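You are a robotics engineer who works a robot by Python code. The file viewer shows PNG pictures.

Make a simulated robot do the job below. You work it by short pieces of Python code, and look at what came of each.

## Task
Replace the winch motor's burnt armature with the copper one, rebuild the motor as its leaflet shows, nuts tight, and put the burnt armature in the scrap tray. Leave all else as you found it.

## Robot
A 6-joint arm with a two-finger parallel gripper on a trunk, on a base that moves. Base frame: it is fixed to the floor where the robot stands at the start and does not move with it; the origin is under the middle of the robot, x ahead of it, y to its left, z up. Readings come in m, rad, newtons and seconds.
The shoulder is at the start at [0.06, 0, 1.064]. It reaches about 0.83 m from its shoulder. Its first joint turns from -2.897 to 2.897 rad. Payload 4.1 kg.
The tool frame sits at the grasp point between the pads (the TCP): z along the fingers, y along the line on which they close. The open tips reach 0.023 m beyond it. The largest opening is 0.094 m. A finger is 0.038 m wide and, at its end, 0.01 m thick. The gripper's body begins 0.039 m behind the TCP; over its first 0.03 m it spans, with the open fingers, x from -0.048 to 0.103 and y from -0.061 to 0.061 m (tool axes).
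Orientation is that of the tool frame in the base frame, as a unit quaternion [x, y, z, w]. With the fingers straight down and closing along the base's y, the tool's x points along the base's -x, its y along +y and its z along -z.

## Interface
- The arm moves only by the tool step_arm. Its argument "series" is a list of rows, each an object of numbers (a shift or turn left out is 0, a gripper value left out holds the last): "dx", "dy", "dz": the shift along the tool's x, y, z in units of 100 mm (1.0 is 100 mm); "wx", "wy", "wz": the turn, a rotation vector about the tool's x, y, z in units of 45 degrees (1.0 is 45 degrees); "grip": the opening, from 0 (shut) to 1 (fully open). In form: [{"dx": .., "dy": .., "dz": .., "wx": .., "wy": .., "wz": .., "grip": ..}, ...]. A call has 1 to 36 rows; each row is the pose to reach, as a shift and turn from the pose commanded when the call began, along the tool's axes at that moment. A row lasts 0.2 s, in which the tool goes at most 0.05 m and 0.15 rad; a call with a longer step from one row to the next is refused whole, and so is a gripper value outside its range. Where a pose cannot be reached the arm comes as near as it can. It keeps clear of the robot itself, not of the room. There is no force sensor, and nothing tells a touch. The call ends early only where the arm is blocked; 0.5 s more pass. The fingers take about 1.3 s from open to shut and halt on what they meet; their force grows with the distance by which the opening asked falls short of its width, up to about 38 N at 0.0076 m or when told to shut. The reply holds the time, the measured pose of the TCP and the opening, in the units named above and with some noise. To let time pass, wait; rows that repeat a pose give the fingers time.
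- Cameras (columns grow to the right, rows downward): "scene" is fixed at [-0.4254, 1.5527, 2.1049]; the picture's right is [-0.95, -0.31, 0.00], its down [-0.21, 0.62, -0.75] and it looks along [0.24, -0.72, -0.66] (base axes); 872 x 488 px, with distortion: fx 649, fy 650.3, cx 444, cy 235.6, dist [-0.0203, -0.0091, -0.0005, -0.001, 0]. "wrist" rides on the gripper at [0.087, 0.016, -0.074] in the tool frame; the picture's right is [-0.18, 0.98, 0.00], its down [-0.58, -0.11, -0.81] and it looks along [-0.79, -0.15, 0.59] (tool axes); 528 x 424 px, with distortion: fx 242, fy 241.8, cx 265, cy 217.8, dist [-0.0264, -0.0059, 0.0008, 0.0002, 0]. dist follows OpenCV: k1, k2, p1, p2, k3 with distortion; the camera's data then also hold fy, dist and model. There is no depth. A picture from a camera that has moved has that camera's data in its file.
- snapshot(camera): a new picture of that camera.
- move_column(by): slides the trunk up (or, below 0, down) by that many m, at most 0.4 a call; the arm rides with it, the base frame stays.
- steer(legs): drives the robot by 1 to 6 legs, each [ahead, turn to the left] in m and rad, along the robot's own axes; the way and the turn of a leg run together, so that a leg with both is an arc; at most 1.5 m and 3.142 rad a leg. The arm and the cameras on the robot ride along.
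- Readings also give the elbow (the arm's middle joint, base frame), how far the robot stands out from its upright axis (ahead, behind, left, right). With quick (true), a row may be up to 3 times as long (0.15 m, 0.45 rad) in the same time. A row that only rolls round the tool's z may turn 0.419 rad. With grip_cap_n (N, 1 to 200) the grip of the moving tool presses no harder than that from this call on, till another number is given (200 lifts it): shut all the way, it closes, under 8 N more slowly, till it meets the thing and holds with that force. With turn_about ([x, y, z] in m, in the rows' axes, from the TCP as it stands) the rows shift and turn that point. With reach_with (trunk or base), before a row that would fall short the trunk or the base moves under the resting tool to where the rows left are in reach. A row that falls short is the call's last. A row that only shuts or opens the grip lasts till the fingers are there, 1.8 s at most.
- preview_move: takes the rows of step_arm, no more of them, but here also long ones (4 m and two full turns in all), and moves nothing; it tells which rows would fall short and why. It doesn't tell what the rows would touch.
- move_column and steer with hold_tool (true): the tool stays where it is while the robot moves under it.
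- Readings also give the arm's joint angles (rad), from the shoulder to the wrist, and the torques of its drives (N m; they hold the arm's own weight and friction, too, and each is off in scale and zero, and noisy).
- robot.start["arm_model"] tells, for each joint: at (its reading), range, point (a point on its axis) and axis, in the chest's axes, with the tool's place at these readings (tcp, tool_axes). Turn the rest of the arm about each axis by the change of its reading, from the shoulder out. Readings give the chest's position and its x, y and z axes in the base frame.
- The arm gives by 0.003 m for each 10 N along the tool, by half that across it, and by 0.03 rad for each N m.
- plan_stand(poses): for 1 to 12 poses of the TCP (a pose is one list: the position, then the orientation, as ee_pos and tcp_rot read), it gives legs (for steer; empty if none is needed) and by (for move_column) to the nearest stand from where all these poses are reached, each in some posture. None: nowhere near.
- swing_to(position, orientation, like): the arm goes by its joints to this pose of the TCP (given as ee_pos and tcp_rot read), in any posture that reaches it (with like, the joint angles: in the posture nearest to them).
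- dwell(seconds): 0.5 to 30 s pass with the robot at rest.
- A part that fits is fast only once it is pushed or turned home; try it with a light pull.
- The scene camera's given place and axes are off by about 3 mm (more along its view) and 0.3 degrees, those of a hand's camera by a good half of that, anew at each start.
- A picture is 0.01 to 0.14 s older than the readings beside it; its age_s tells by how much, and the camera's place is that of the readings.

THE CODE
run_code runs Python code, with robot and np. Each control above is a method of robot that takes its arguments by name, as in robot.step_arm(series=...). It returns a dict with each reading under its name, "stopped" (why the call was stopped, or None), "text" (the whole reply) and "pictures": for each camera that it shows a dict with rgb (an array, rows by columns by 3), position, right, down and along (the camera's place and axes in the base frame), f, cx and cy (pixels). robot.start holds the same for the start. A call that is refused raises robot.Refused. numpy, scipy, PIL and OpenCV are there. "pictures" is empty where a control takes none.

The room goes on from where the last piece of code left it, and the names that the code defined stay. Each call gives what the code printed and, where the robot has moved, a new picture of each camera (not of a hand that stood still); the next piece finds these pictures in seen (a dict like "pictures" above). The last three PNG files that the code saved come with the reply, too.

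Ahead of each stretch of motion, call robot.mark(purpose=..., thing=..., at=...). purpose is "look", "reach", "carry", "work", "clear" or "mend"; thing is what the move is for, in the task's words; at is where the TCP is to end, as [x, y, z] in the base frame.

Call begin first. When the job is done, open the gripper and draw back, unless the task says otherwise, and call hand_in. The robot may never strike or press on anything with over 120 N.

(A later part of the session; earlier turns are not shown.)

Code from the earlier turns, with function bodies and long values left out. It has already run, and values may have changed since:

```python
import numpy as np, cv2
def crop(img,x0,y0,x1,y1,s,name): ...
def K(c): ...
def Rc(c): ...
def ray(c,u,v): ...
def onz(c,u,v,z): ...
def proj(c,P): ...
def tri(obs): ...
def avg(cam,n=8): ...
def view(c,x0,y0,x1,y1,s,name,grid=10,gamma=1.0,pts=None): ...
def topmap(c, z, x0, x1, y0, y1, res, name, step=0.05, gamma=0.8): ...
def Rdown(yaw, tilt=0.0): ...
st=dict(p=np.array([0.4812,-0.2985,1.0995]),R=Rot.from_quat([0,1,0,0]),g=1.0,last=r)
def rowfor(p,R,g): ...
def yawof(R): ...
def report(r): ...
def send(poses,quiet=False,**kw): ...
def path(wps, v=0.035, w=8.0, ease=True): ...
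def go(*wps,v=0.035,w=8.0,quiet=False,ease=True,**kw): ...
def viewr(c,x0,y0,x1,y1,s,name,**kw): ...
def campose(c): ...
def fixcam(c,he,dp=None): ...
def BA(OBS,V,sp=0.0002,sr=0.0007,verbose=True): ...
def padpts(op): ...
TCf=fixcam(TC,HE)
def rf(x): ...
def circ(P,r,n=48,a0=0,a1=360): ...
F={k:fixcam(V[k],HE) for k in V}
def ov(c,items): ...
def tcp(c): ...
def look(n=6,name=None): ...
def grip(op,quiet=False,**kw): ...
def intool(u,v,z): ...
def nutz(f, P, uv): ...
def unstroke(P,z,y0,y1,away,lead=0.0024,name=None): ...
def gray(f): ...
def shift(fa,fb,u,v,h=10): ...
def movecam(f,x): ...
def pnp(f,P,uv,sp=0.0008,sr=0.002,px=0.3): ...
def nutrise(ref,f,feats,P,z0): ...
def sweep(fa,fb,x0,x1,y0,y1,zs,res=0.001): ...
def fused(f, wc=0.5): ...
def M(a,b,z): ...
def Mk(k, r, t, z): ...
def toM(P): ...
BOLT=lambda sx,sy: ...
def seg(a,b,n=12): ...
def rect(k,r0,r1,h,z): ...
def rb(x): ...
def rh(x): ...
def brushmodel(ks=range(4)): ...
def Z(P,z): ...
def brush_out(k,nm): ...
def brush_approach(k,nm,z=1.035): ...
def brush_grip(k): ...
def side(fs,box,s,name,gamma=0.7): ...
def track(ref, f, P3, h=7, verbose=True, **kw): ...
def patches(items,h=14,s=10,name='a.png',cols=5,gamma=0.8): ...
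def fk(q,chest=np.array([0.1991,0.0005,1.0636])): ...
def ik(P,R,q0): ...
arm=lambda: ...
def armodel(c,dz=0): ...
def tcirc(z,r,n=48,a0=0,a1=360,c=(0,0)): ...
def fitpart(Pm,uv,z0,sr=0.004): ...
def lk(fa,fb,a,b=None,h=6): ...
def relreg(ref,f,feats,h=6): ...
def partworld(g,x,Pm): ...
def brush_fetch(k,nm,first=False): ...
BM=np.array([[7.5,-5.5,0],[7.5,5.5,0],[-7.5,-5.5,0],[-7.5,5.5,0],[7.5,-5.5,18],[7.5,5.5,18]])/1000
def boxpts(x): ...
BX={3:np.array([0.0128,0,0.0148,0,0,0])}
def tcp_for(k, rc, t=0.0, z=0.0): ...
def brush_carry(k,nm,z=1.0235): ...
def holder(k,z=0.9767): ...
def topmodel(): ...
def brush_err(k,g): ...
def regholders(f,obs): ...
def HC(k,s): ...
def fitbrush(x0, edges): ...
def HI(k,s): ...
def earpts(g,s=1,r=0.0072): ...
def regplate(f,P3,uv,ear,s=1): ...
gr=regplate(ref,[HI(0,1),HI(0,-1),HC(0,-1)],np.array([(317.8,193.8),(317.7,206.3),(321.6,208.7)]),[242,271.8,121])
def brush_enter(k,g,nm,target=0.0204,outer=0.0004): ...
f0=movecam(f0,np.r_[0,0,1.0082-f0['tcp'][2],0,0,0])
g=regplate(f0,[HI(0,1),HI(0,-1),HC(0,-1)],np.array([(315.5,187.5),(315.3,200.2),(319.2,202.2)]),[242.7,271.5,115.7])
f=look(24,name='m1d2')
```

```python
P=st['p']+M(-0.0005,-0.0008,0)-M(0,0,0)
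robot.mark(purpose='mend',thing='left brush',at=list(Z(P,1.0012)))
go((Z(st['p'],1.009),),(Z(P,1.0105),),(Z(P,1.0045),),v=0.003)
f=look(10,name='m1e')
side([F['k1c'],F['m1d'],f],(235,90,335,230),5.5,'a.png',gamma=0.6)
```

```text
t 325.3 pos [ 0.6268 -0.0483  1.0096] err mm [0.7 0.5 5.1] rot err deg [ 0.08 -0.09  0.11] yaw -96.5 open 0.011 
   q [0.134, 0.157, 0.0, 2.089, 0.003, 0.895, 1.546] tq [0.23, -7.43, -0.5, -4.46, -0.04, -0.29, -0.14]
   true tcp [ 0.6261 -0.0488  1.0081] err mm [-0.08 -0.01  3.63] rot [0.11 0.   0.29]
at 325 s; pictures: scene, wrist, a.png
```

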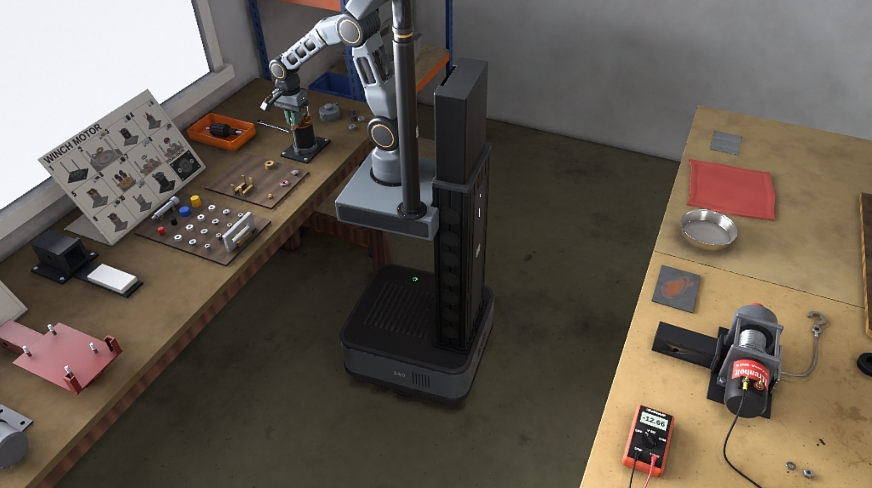

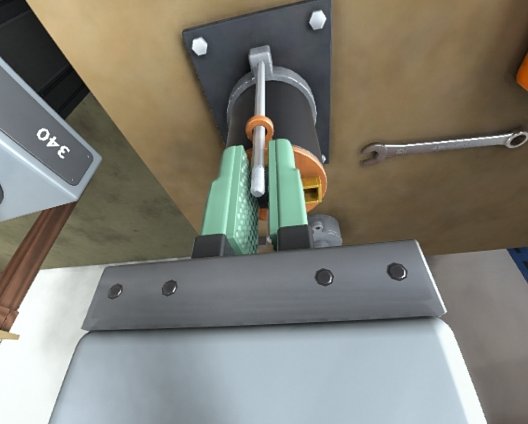

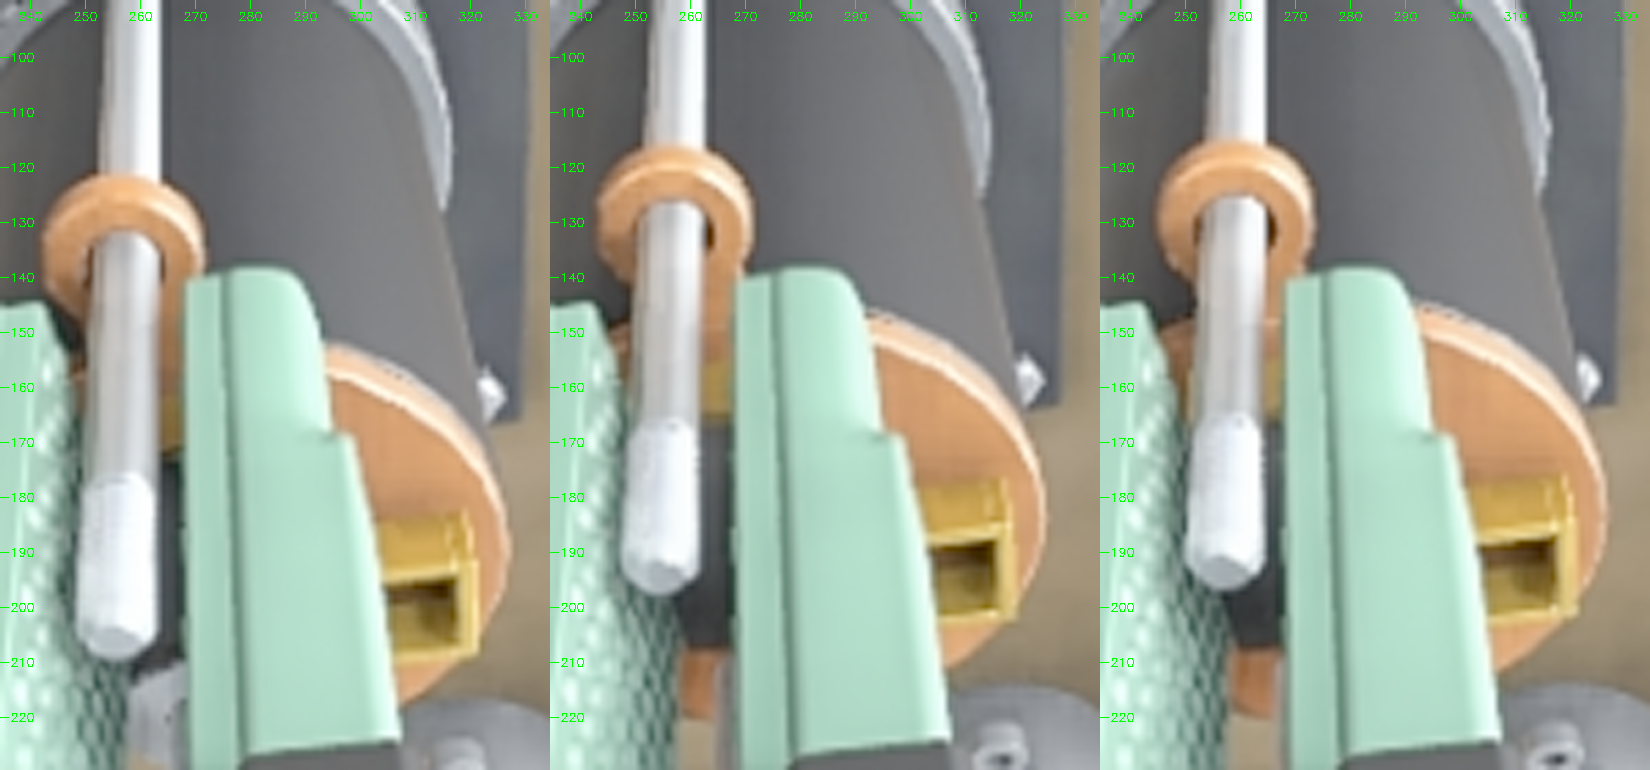

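```python
f=look(24,name='m1e')
view(f,238,140,332,215,12,'a.png',gamma=0.6)
g3=F['m3cr']
view(g3,203,0,267,62,16,'b.png',gamma=1.0,pts=proj(g3,np.concatenate([rect(1,0.0135,0.0289,0.0064,0.9767),rect(1,0.0135,0.0309,0.0085,0.9767)])))
T=[robot.snapshot(camera='wrist') for i in range(30)]
print(T[0].keys())
try: print(np.mean([t['joint torques'] for t in T],0),np.std([t['joint torques'] for t in T],0), np.mean([t['ee_pos'] for t in T],0))
except Exception as e: print(e)
```

```text
true tcp [ 0.6261 -0.0488  1.0081] err mm [-0.08 -0.01  3.63] rot [0.11 0.   0.29]
dict_keys(['stopped', 'text', 'taken', 'pictures'])
'joint torques'
at 325 s; pictures: a.png, b.png
```

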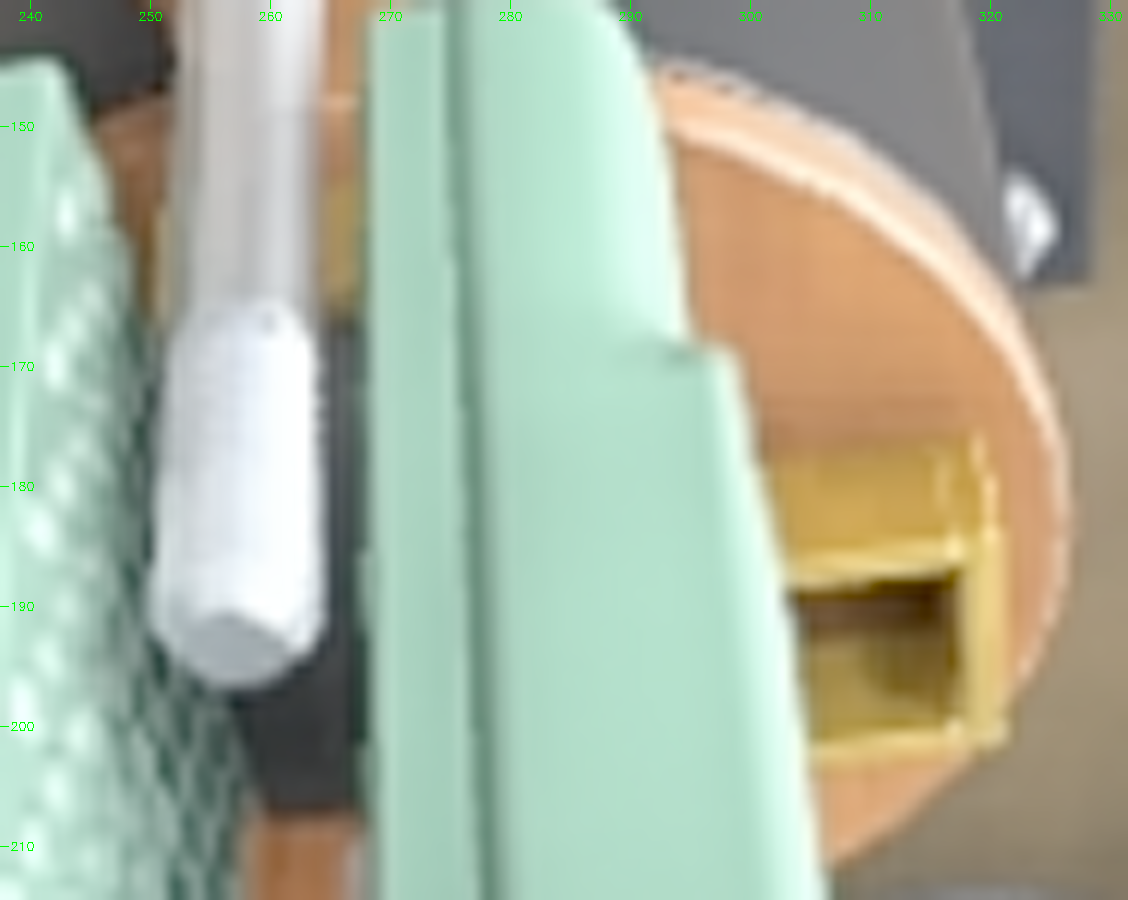

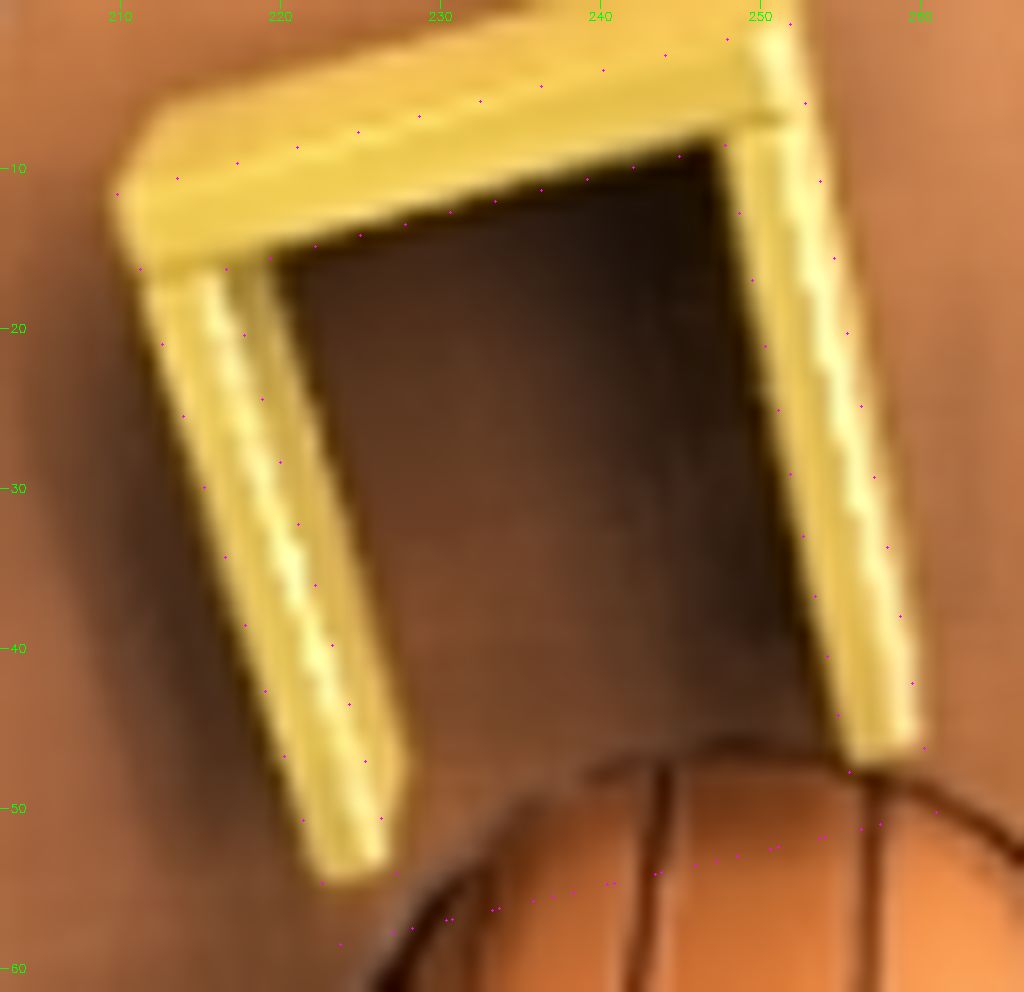

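```python
P0=st['p'].copy()
def dM(a,b): return M(a/1000,b/1000,0)-M(0,0,0)
go((Z(P0+dM(0,-0.5),1.0076),),(Z(P0+dM(0.35,-0.7),1.0074),),(Z(P0+dM(0.7,-0.6),1.0068),),(Z(P0+dM(0.4,-0.4),1.005),),v=0.0012,ease=False)
f=look(10,name='m1f')
side([F['k1c'],F['m1e'],f],(235,90,335,230),5.5,'a.png',gamma=0.6)
```

```text
t 326.7 pos [ 0.6268 -0.0489  1.0051] err mm [0.3 0.3 0.1] rot err deg [ 0.16 -0.01  0.11] yaw -96.5 open 0.011 
   q [0.136, 0.161, 0.0, 2.091, 0.005, 0.89, 1.543] tq [0.67, -9.92, -0.73, -6.46, 0.08, -0.1, -0.2]
   true tcp [ 0.6261 -0.0502  1.0056] err mm [-0.43 -0.98  0.57] rot [0.17 0.04 0.25]
at 327 s; pictures: scene, wrist, a.png
```

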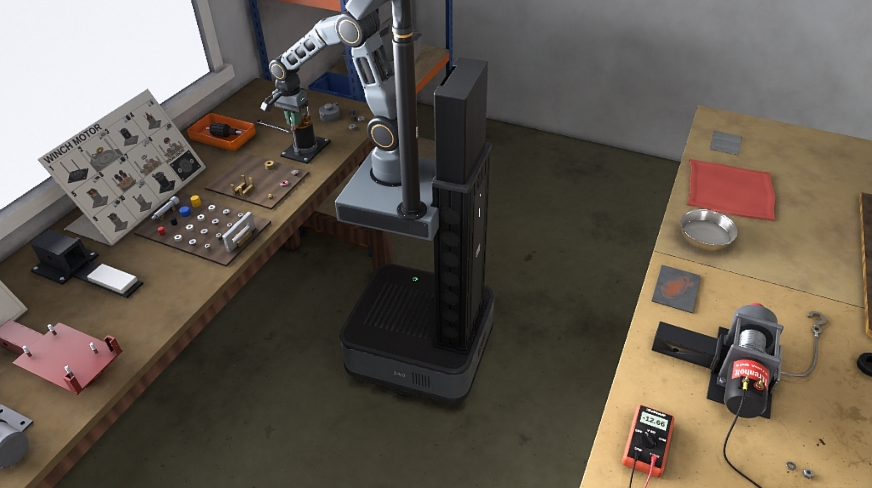

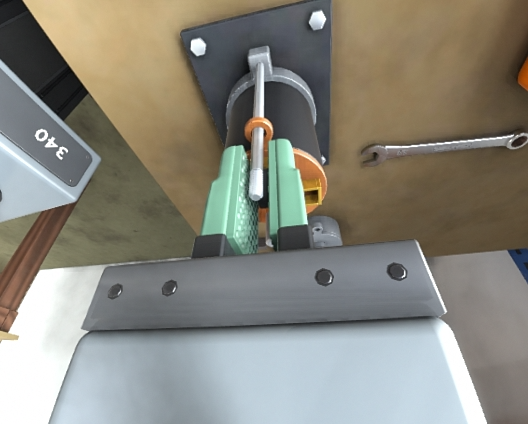

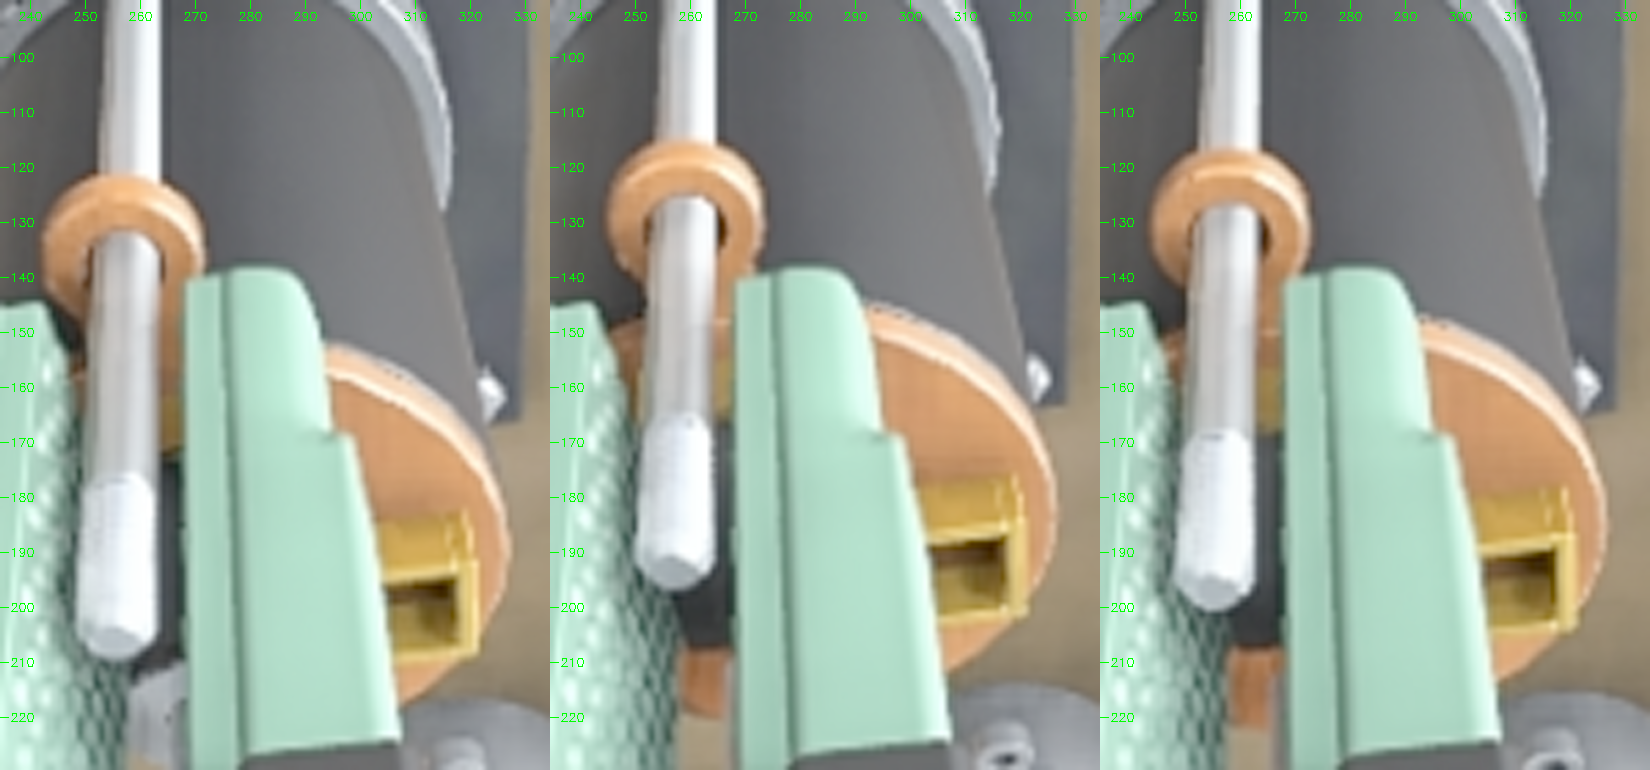

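```python
P=st['p'].copy()
robot.mark(purpose='work',thing='left brush',at=list(Z(P,0.9983)))
go((Z(P,0.9983),),v=0.003)
f=look(10,name='m1g')
side([F['k1c'],f],(235,90,335,230),6,'a.png',gamma=0.6)
```

```text
t 327.7 pos [ 0.6264 -0.0484  0.9996] err mm [-0.1  0.8  1.3] rot err deg [ 0.08 -0.09  0.11] yaw -96.5 open 0.011 
   q [0.136, 0.171, 0.0, 2.096, 0.003, 0.873, 1.545] tq [-0.1, -8.51, -0.53, -5.77, -0.07, -0.12, -0.1]
   true tcp [ 0.6259 -0.0489  1.0012] err mm [-0.61  0.29  2.94] rot [0.12 0.06 0.22]
at 328 s; pictures: scene, wrist, a.png
```

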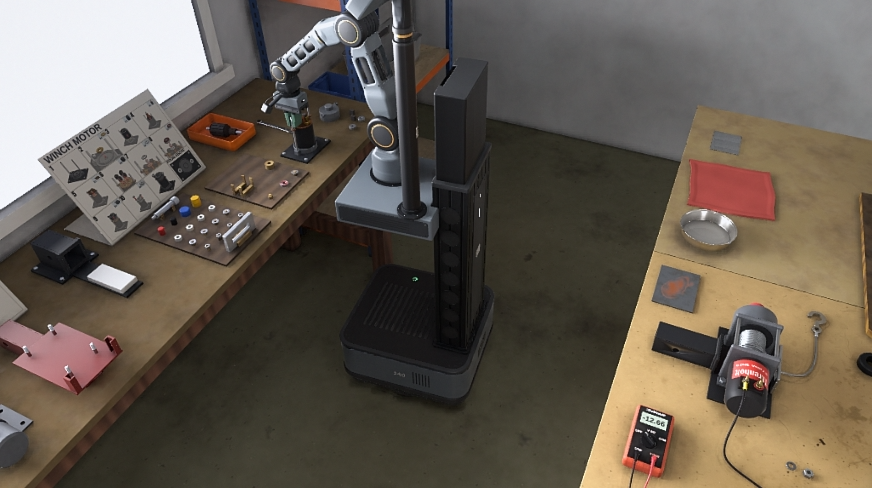

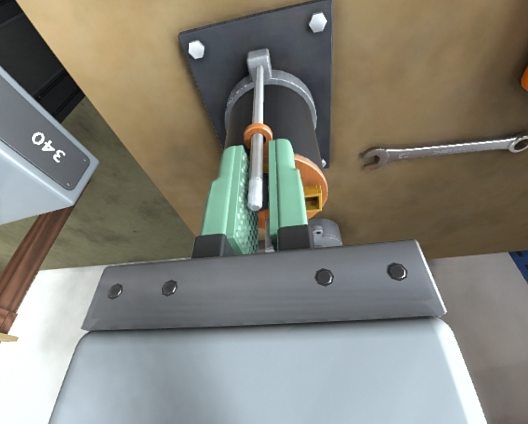

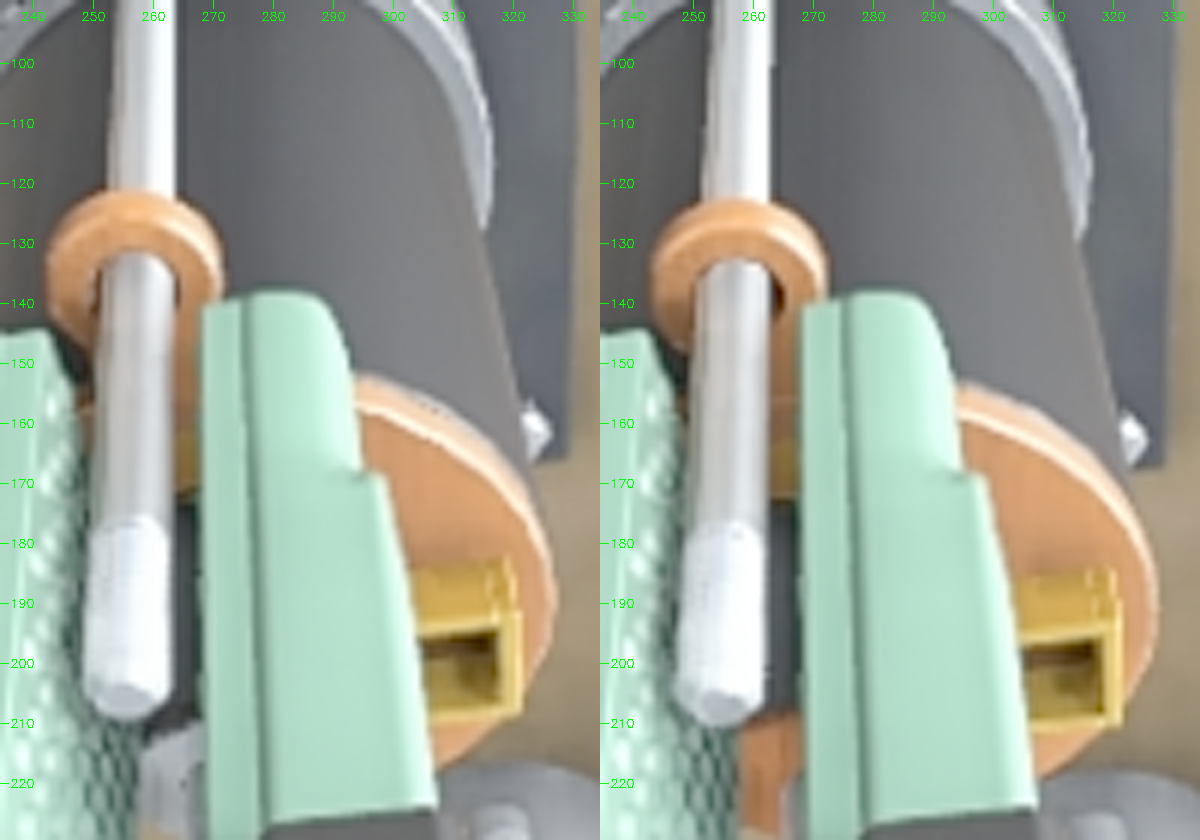

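```python
go((Z(P,1.0005),),v=0.003,quiet=True)
robot.mark(purpose='clear',thing='left brush',at=list(Z(P,1.045)))
grip(0.020,quiet=True)
f=look(8,name='m1h')
f=brush_fetch(0,'far brush')
BX[0]=np.array([0.0128,0,0.0146,0,0,0])
view(f,215,100,310,200,10,'a.png',gamma=0.6,pts=proj(TCf,boxpts(BX[0])))
side([F['k1b'],F['m1h']],(235,90,335,230),6,'b.png',gamma=0.6)
```

```text
true tcp [ 0.6251 -0.0491  1.0011] err mm [-1.37  0.12  0.61] rot [0.13 0.02 0.15]
t 334.2 pos [ 0.5558 -0.3072  0.8935] err mm [-0.7 -0.7  1.1] rot err deg [ 0.1  -0.24 -0.05] yaw -6.7 open 0.0214 
   q [0.803, 0.541, 0.0, 1.939, 0.003, 0.661, -0.691] tq [0.62, -13.55, -0.55, -5.72, 0.03, -0.02, -0.19]
   true tcp [ 0.5563 -0.3066  0.892 ] err mm [-0.2  -0.06 -0.35] rot [ 0.01 -0.11  0.05]
at 334 s; pictures: scene, wrist, a.png, b.png
```

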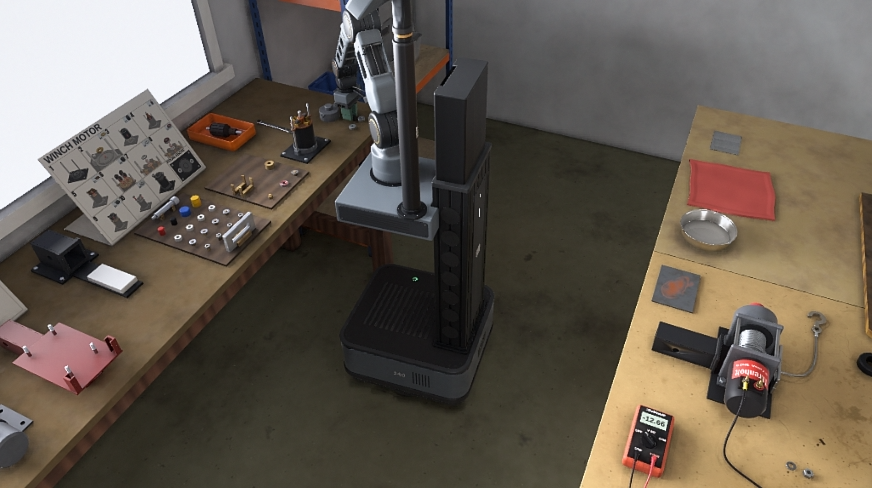

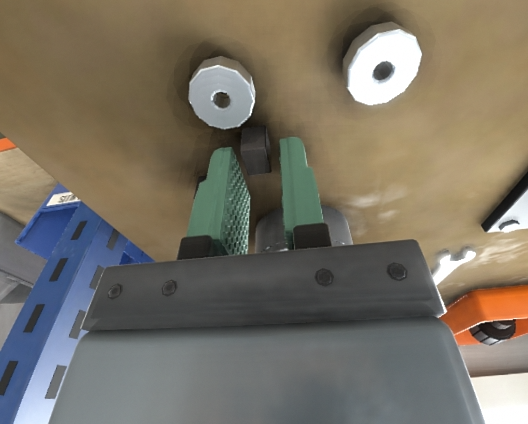

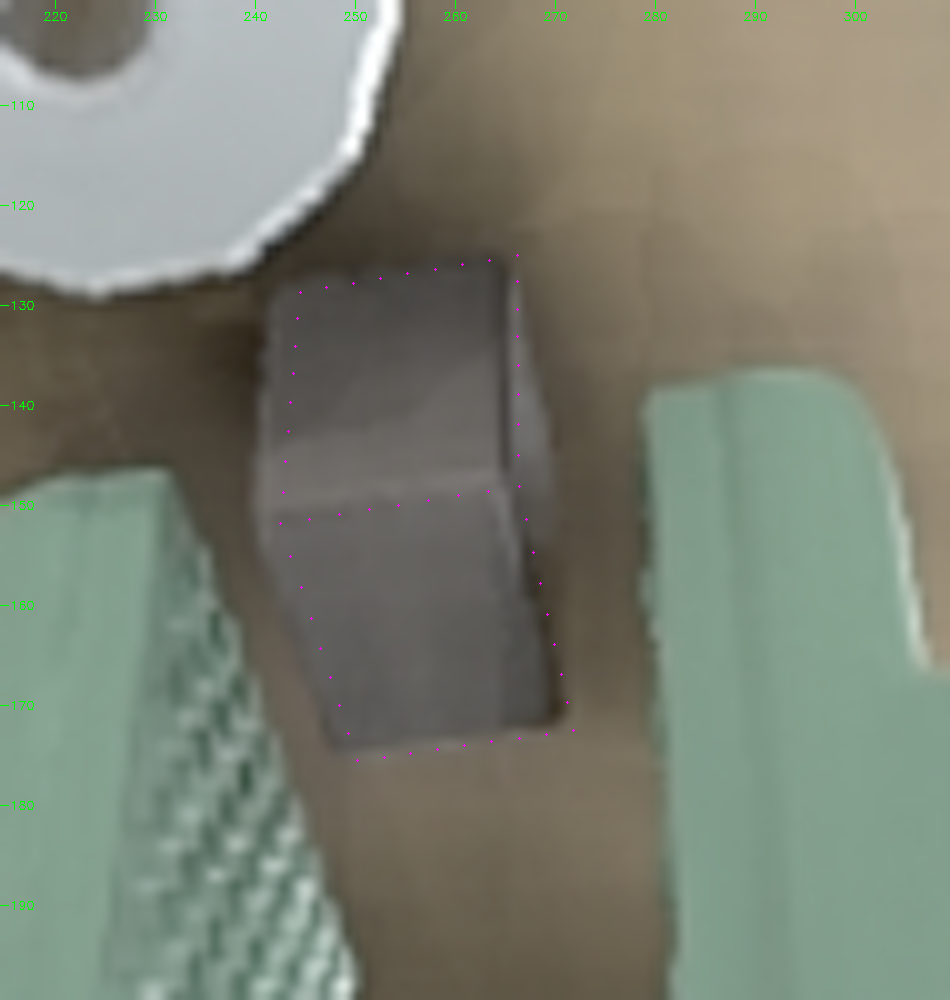

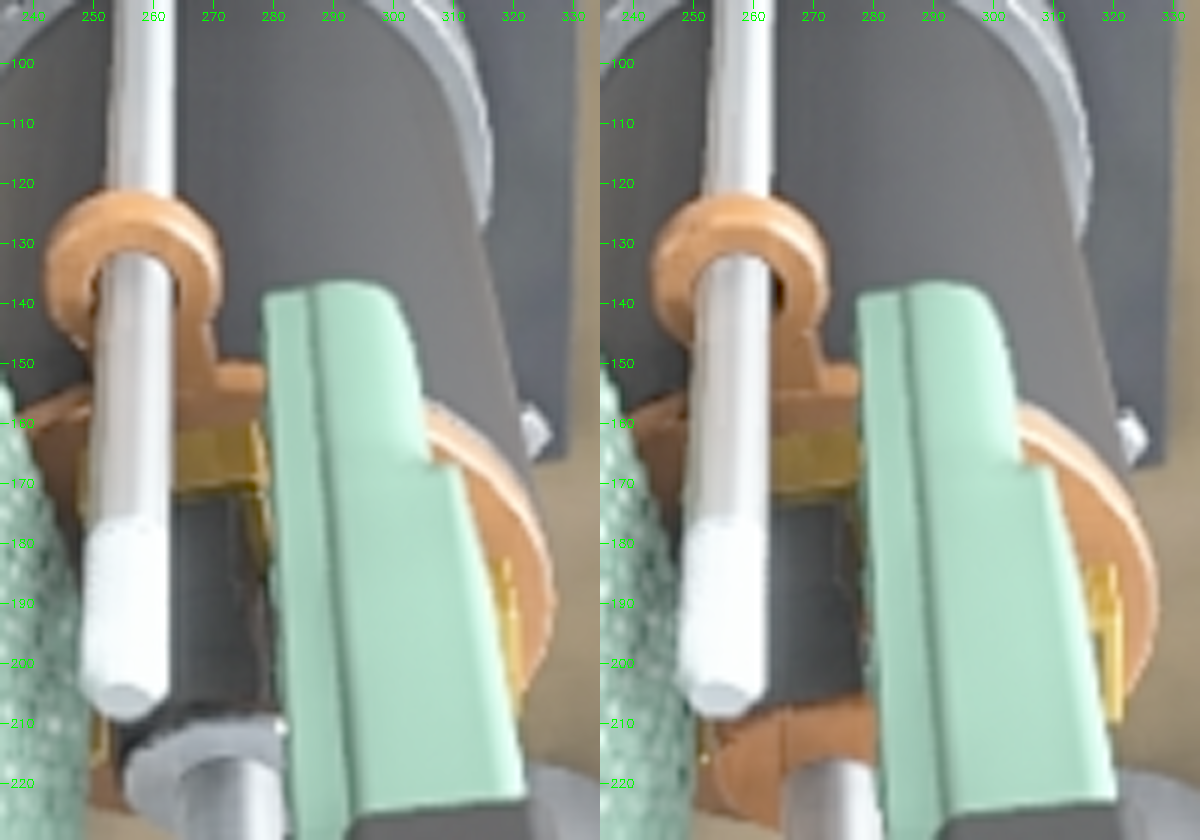

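```python
BM[:,1]=np.sign(BM[:,1])*0.0059
BX[0]=np.array([0.0135,0,0.0146,0,0,0])
f=brush_carry(0,'far brush')
view(f,170,0,330,140,7,'a.png',gamma=0.9,pts=proj(f,topmodel()))
view(f,215,100,310,200,10,'b.png',gamma=0.7,pts=proj(TCf,boxpts(BX[0])))
```

```text
true tcp [ 0.5562 -0.3066  0.8921] err mm [-0.3  -0.07 -0.25] rot [ 0.   -0.11  0.05]
t 339.1 pos [ 0.6563 -0.0873  1.0247] err mm [-0.8 -0.7  1.2] rot err deg [ 0.1  -0.24 -0.05] yaw -6.7 open 0.0109 
   q [0.216, 0.236, 0.0, 1.932, 0.003, 0.974, -0.103] tq [0.07, -11.48, -0.46, -6.64, 0.04, -0.07, -0.16]
   true tcp [ 0.6569 -0.0868  1.0244] err mm [-0.18 -0.2   0.95] rot [ 0.11 -0.2   0.13]
at 339 s; pictures: scene, wrist, a.png, b.png
```

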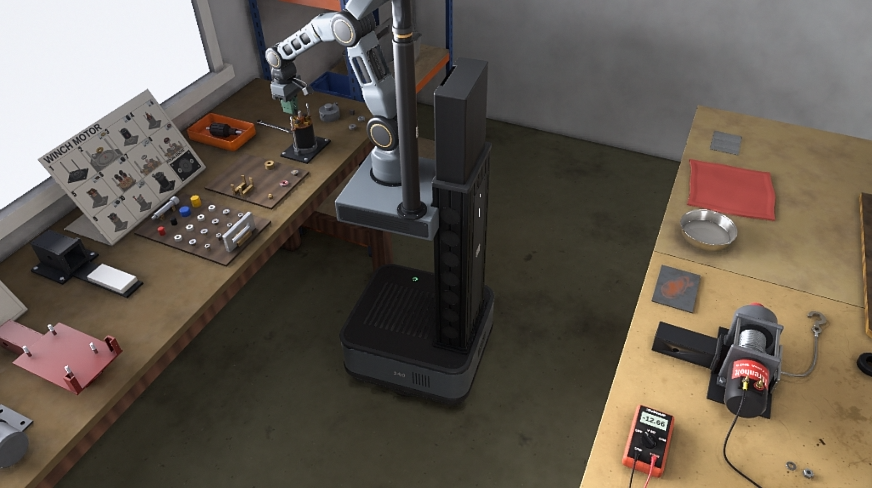

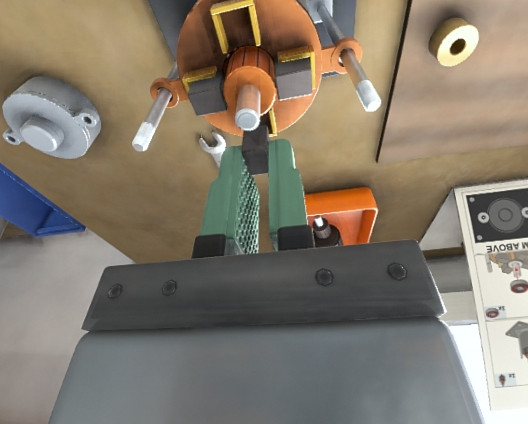

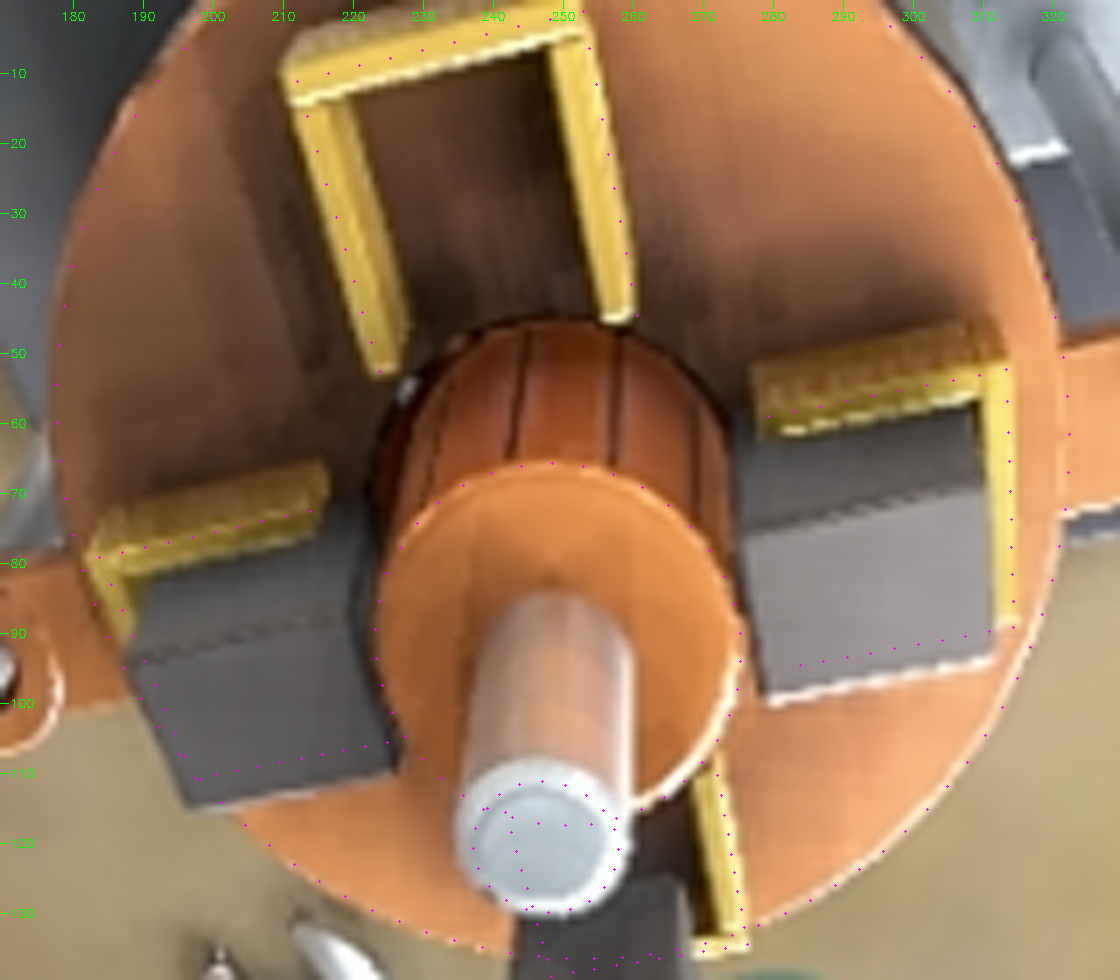

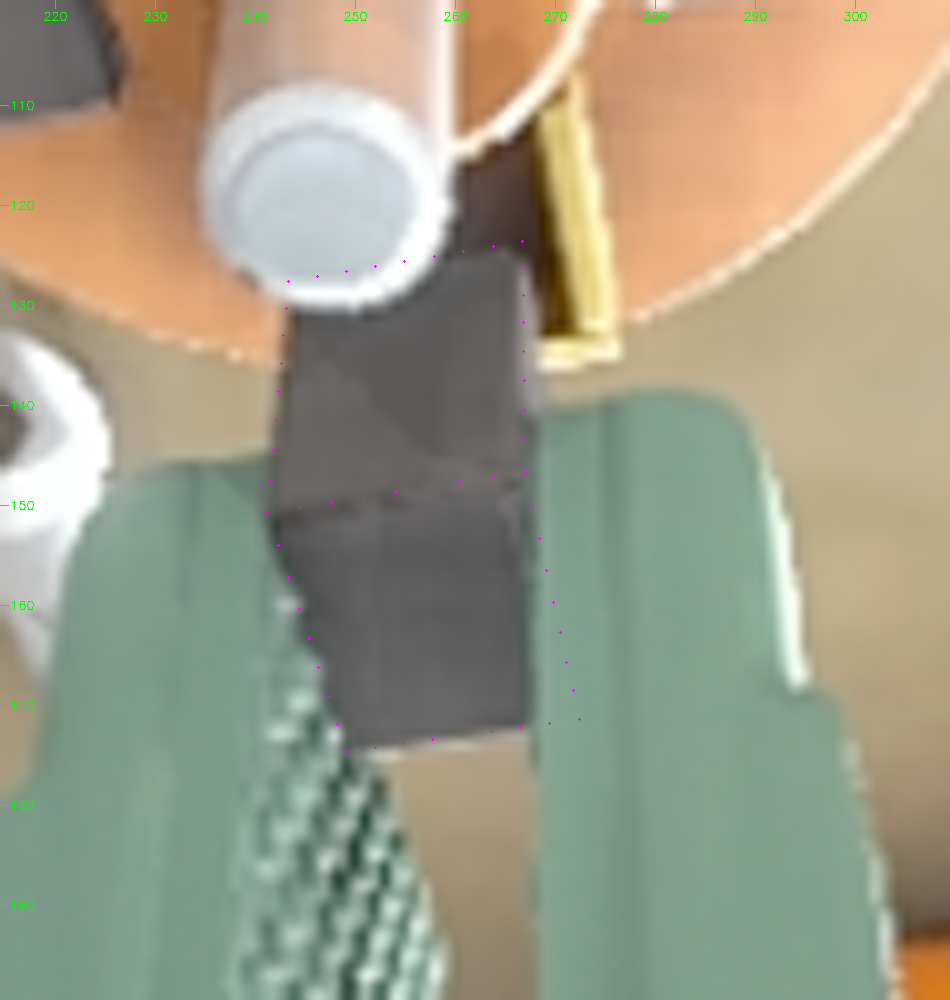

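```python
BX[0]=fitbrush(BX[0],[(0,1,254,149.3),(2,3,258,173.7),(4,5,262,124.8)])
g=regholders(f,[(2,1,209.3,10.0),(2,-1,252.8,0.2),(3,-1,181.5,79),(1,1,314.3,51),(1,-1,315,89),(0,1,276.7,135.2)])
brush_err(0,g)
print('shaft',toM(onz(g,247.1,120.3,1.0086))*1000)
view(g,215,70,310,170,10,'a.png',gamma=0.7,pts=np.concatenate([proj(g,rect(0,0.0155,0.0289,0.0064,0.9767)),proj(g,rect(0,0.0155,0.0309,0.0085,0.9767)),proj(g,circ(M(0,0,0.9865),0.012,60))]))
```

```text
brush [13.2843  0.     14.5998] [ 0.3 -0.2 -0.2 -0. ]
   res [[0.8, -0.1], [-0.3, -0.8], [0.5, -0.1], [-0.4, 0.4], [-0.1, 0.5], [-0.2, -0.1]] tcp-cmd [ 0.28 -0.26 -0.67]
   brush foot: r 21.84 t -0.16 z 990.2 yaw err 0.07
shaft [  -0.4426    0.2109 1008.6   ]
at 339 s; pictures: a.png
```

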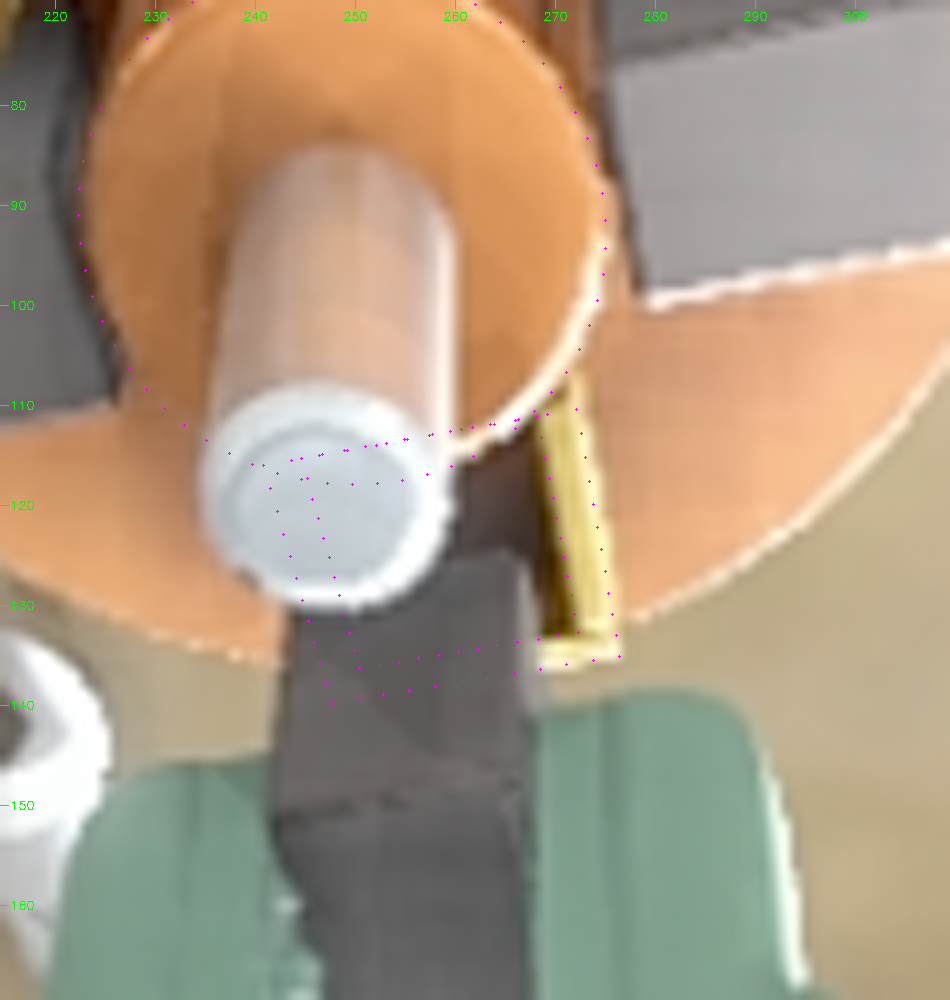

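```python
f=brush_enter(0,g,'far brush',0.0204,0.0005)
side([F['m3d'],f],(190,70,330,200),5.5,'a.png')
```

```text
brush foot: r 21.84 t -0.16 z 990.2 yaw err 0.07
t 340.6 pos [ 0.6561 -0.0861  1.0054] err mm [ 0.4  0.2 -0.4] rot err deg [ 0.1  -0.24 -0.05] yaw -6.7 open 0.0109 
   q [0.216, 0.26, 0.0, 1.957, 0.003, 0.925, -0.103] tq [-0.17, -11.47, -0.41, -6.25, 0.04, -0.07, -0.13]
   true tcp [ 0.6563 -0.0862  1.0064] err mm [0.61 0.09 0.56] rot [ 0.05 -0.13  0.06]
at 341 s; pictures: scene, wrist, a.png
```

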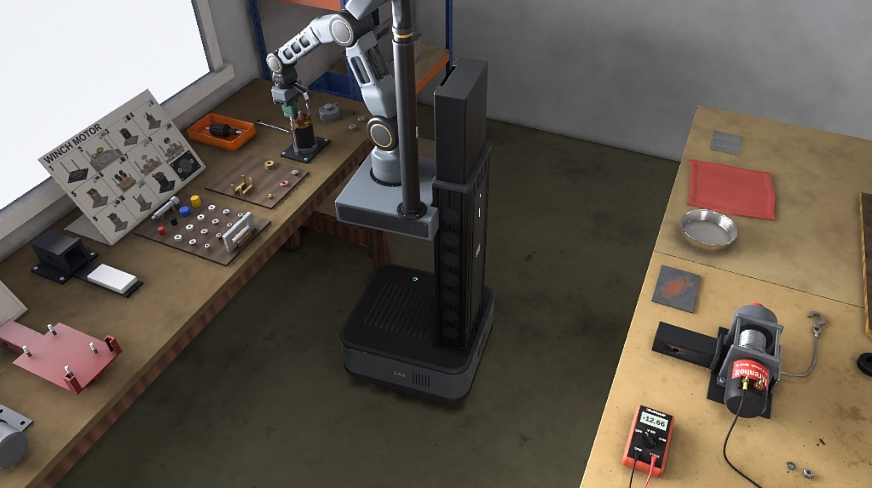

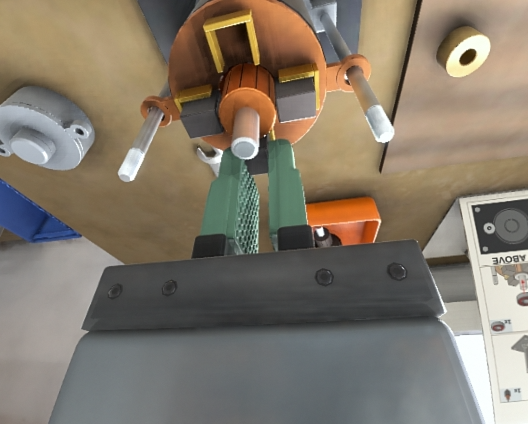

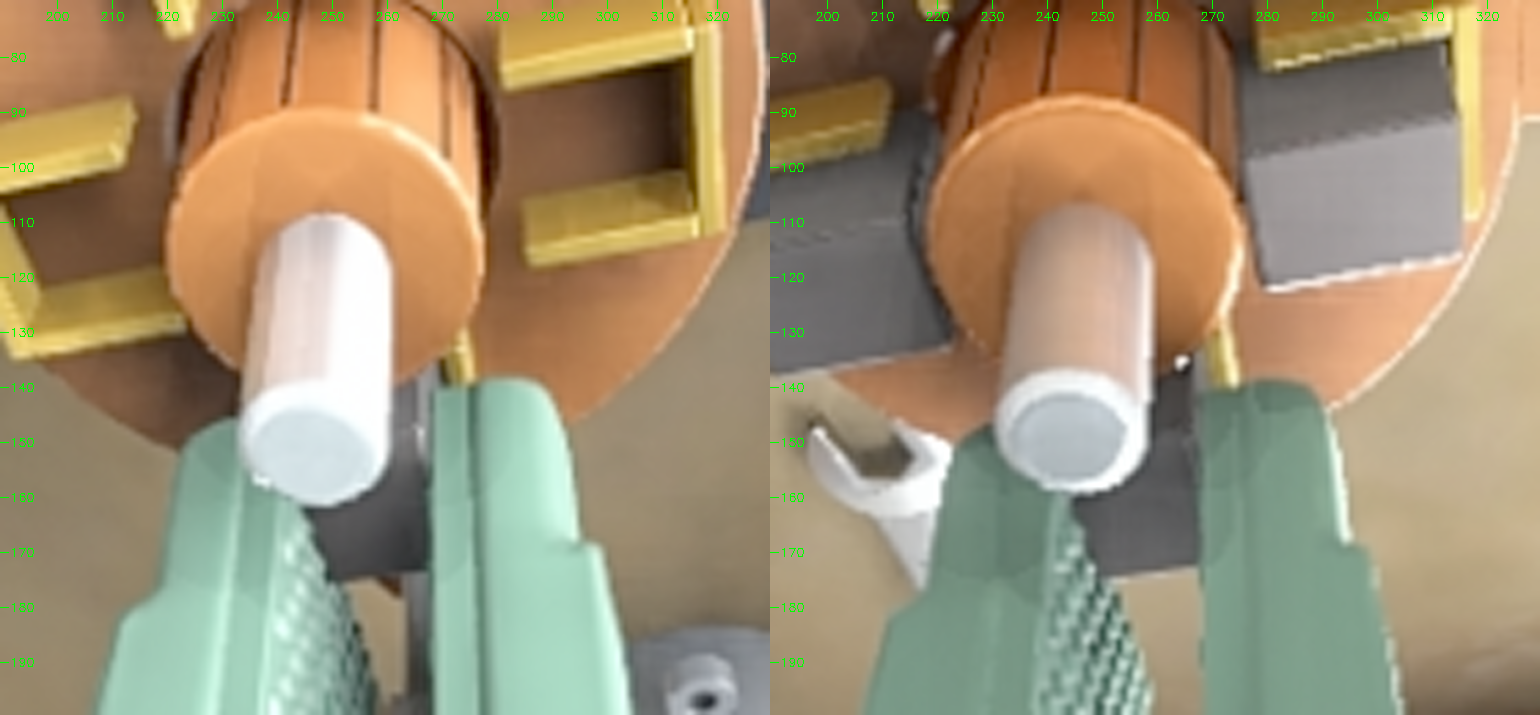

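```python
P=st['p'].copy()
robot.mark(purpose='work',thing='far brush',at=list(Z(P,0.9983)))
go((Z(P,0.9983),),v=0.003)
f=look(10,name='m0e')
side([F['k0c'],f],(190,70,330,200),5.5,'a.png')
```

```text
t 341.6 pos [ 0.656  -0.0862  1.0007] err mm [0.3 0.1 2.4] rot err deg [ 0.1  -0.24 -0.05] yaw -6.7 open 0.0109 
   q [0.216, 0.269, 0.0, 1.963, 0.002, 0.909, -0.103] tq [0.46, -8.7, -0.57, -5.29, 0.01, -0.26, -0.17]
   true tcp [ 0.6553 -0.0872  1.0016] err mm [-0.4  -0.86  3.27] rot [-0.03 -0.1   0.11]
at 342 s; pictures: scene, wrist, a.png
```

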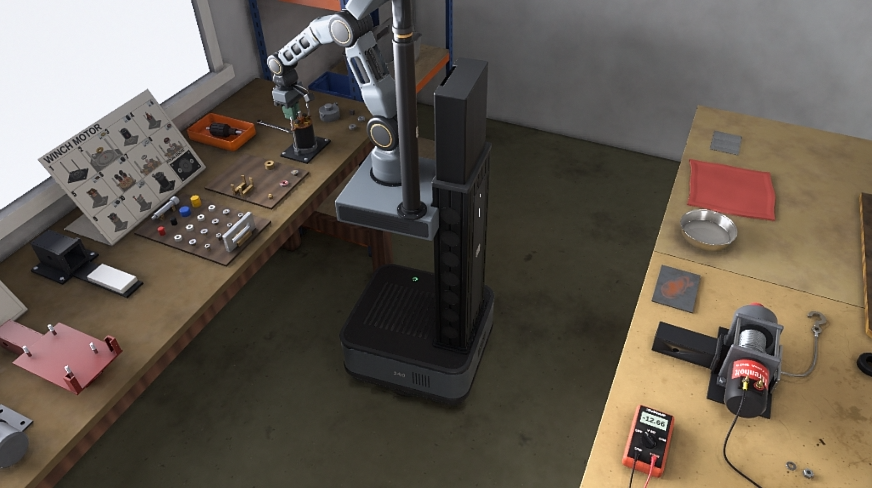

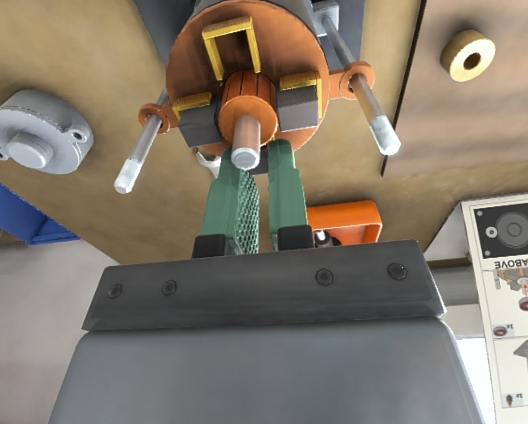

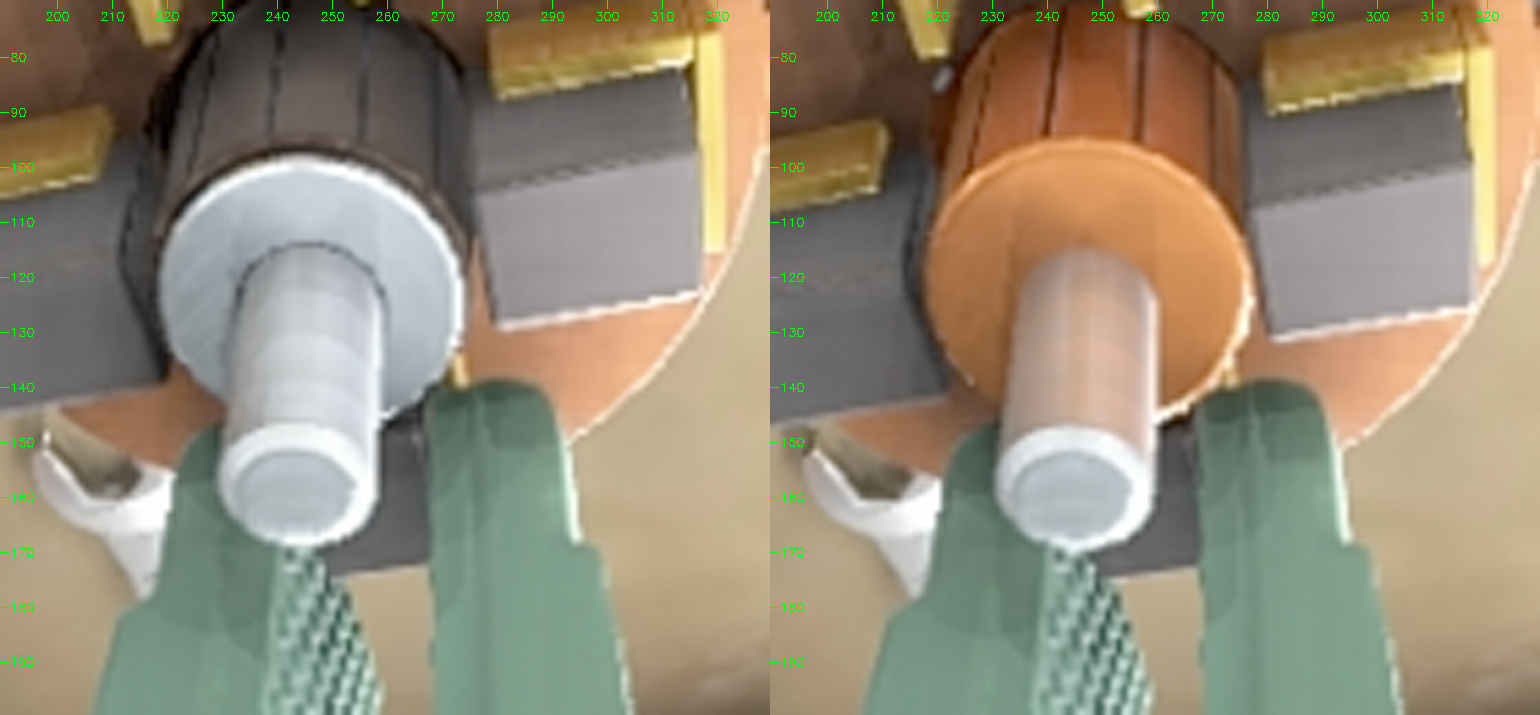

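```python
go((Z(P,1.0005),),v=0.003,quiet=True)
robot.mark(purpose='clear',thing='far brush',at=list(Z(P,1.045)))
grip(0.020,quiet=True)
f=look(8,name='m0h')
f=brush_fetch(2,'near brush')
BX[2]=np.array([-0.0130,0,0.0146,0,0,0])
view(f,220,140,310,230,10,'a.png',gamma=0.6,pts=proj(TCf,boxpts(BX[2])))
side([F['k0b'],F['m0h']],(190,70,330,200),5.5,'b.png',gamma=0.7)
```

```text
true tcp [ 0.6552 -0.0871  1.0016] err mm [-0.48 -0.8   1.07] rot [ 0.   -0.12  0.11]
t 347.0 pos [ 0.5518 -0.3417  0.8913] err mm [-0.6 -0.4 -1.1] rot err deg [-0.01 -0.11  0.06] yaw -6.5 open 0.0213 
   q [0.862, 0.593, 0.0, 1.845, -0.002, 0.703, -0.747] tq [0.31, -14.61, -0.46, -5.43, 0.01, -0.08, -0.14]
   true tcp [ 0.5522 -0.341   0.8929] err mm [-0.23  0.3   0.52] rot [-0.09 -0.05  0.08]
at 347 s; pictures: scene, wrist, a.png, b.png
```

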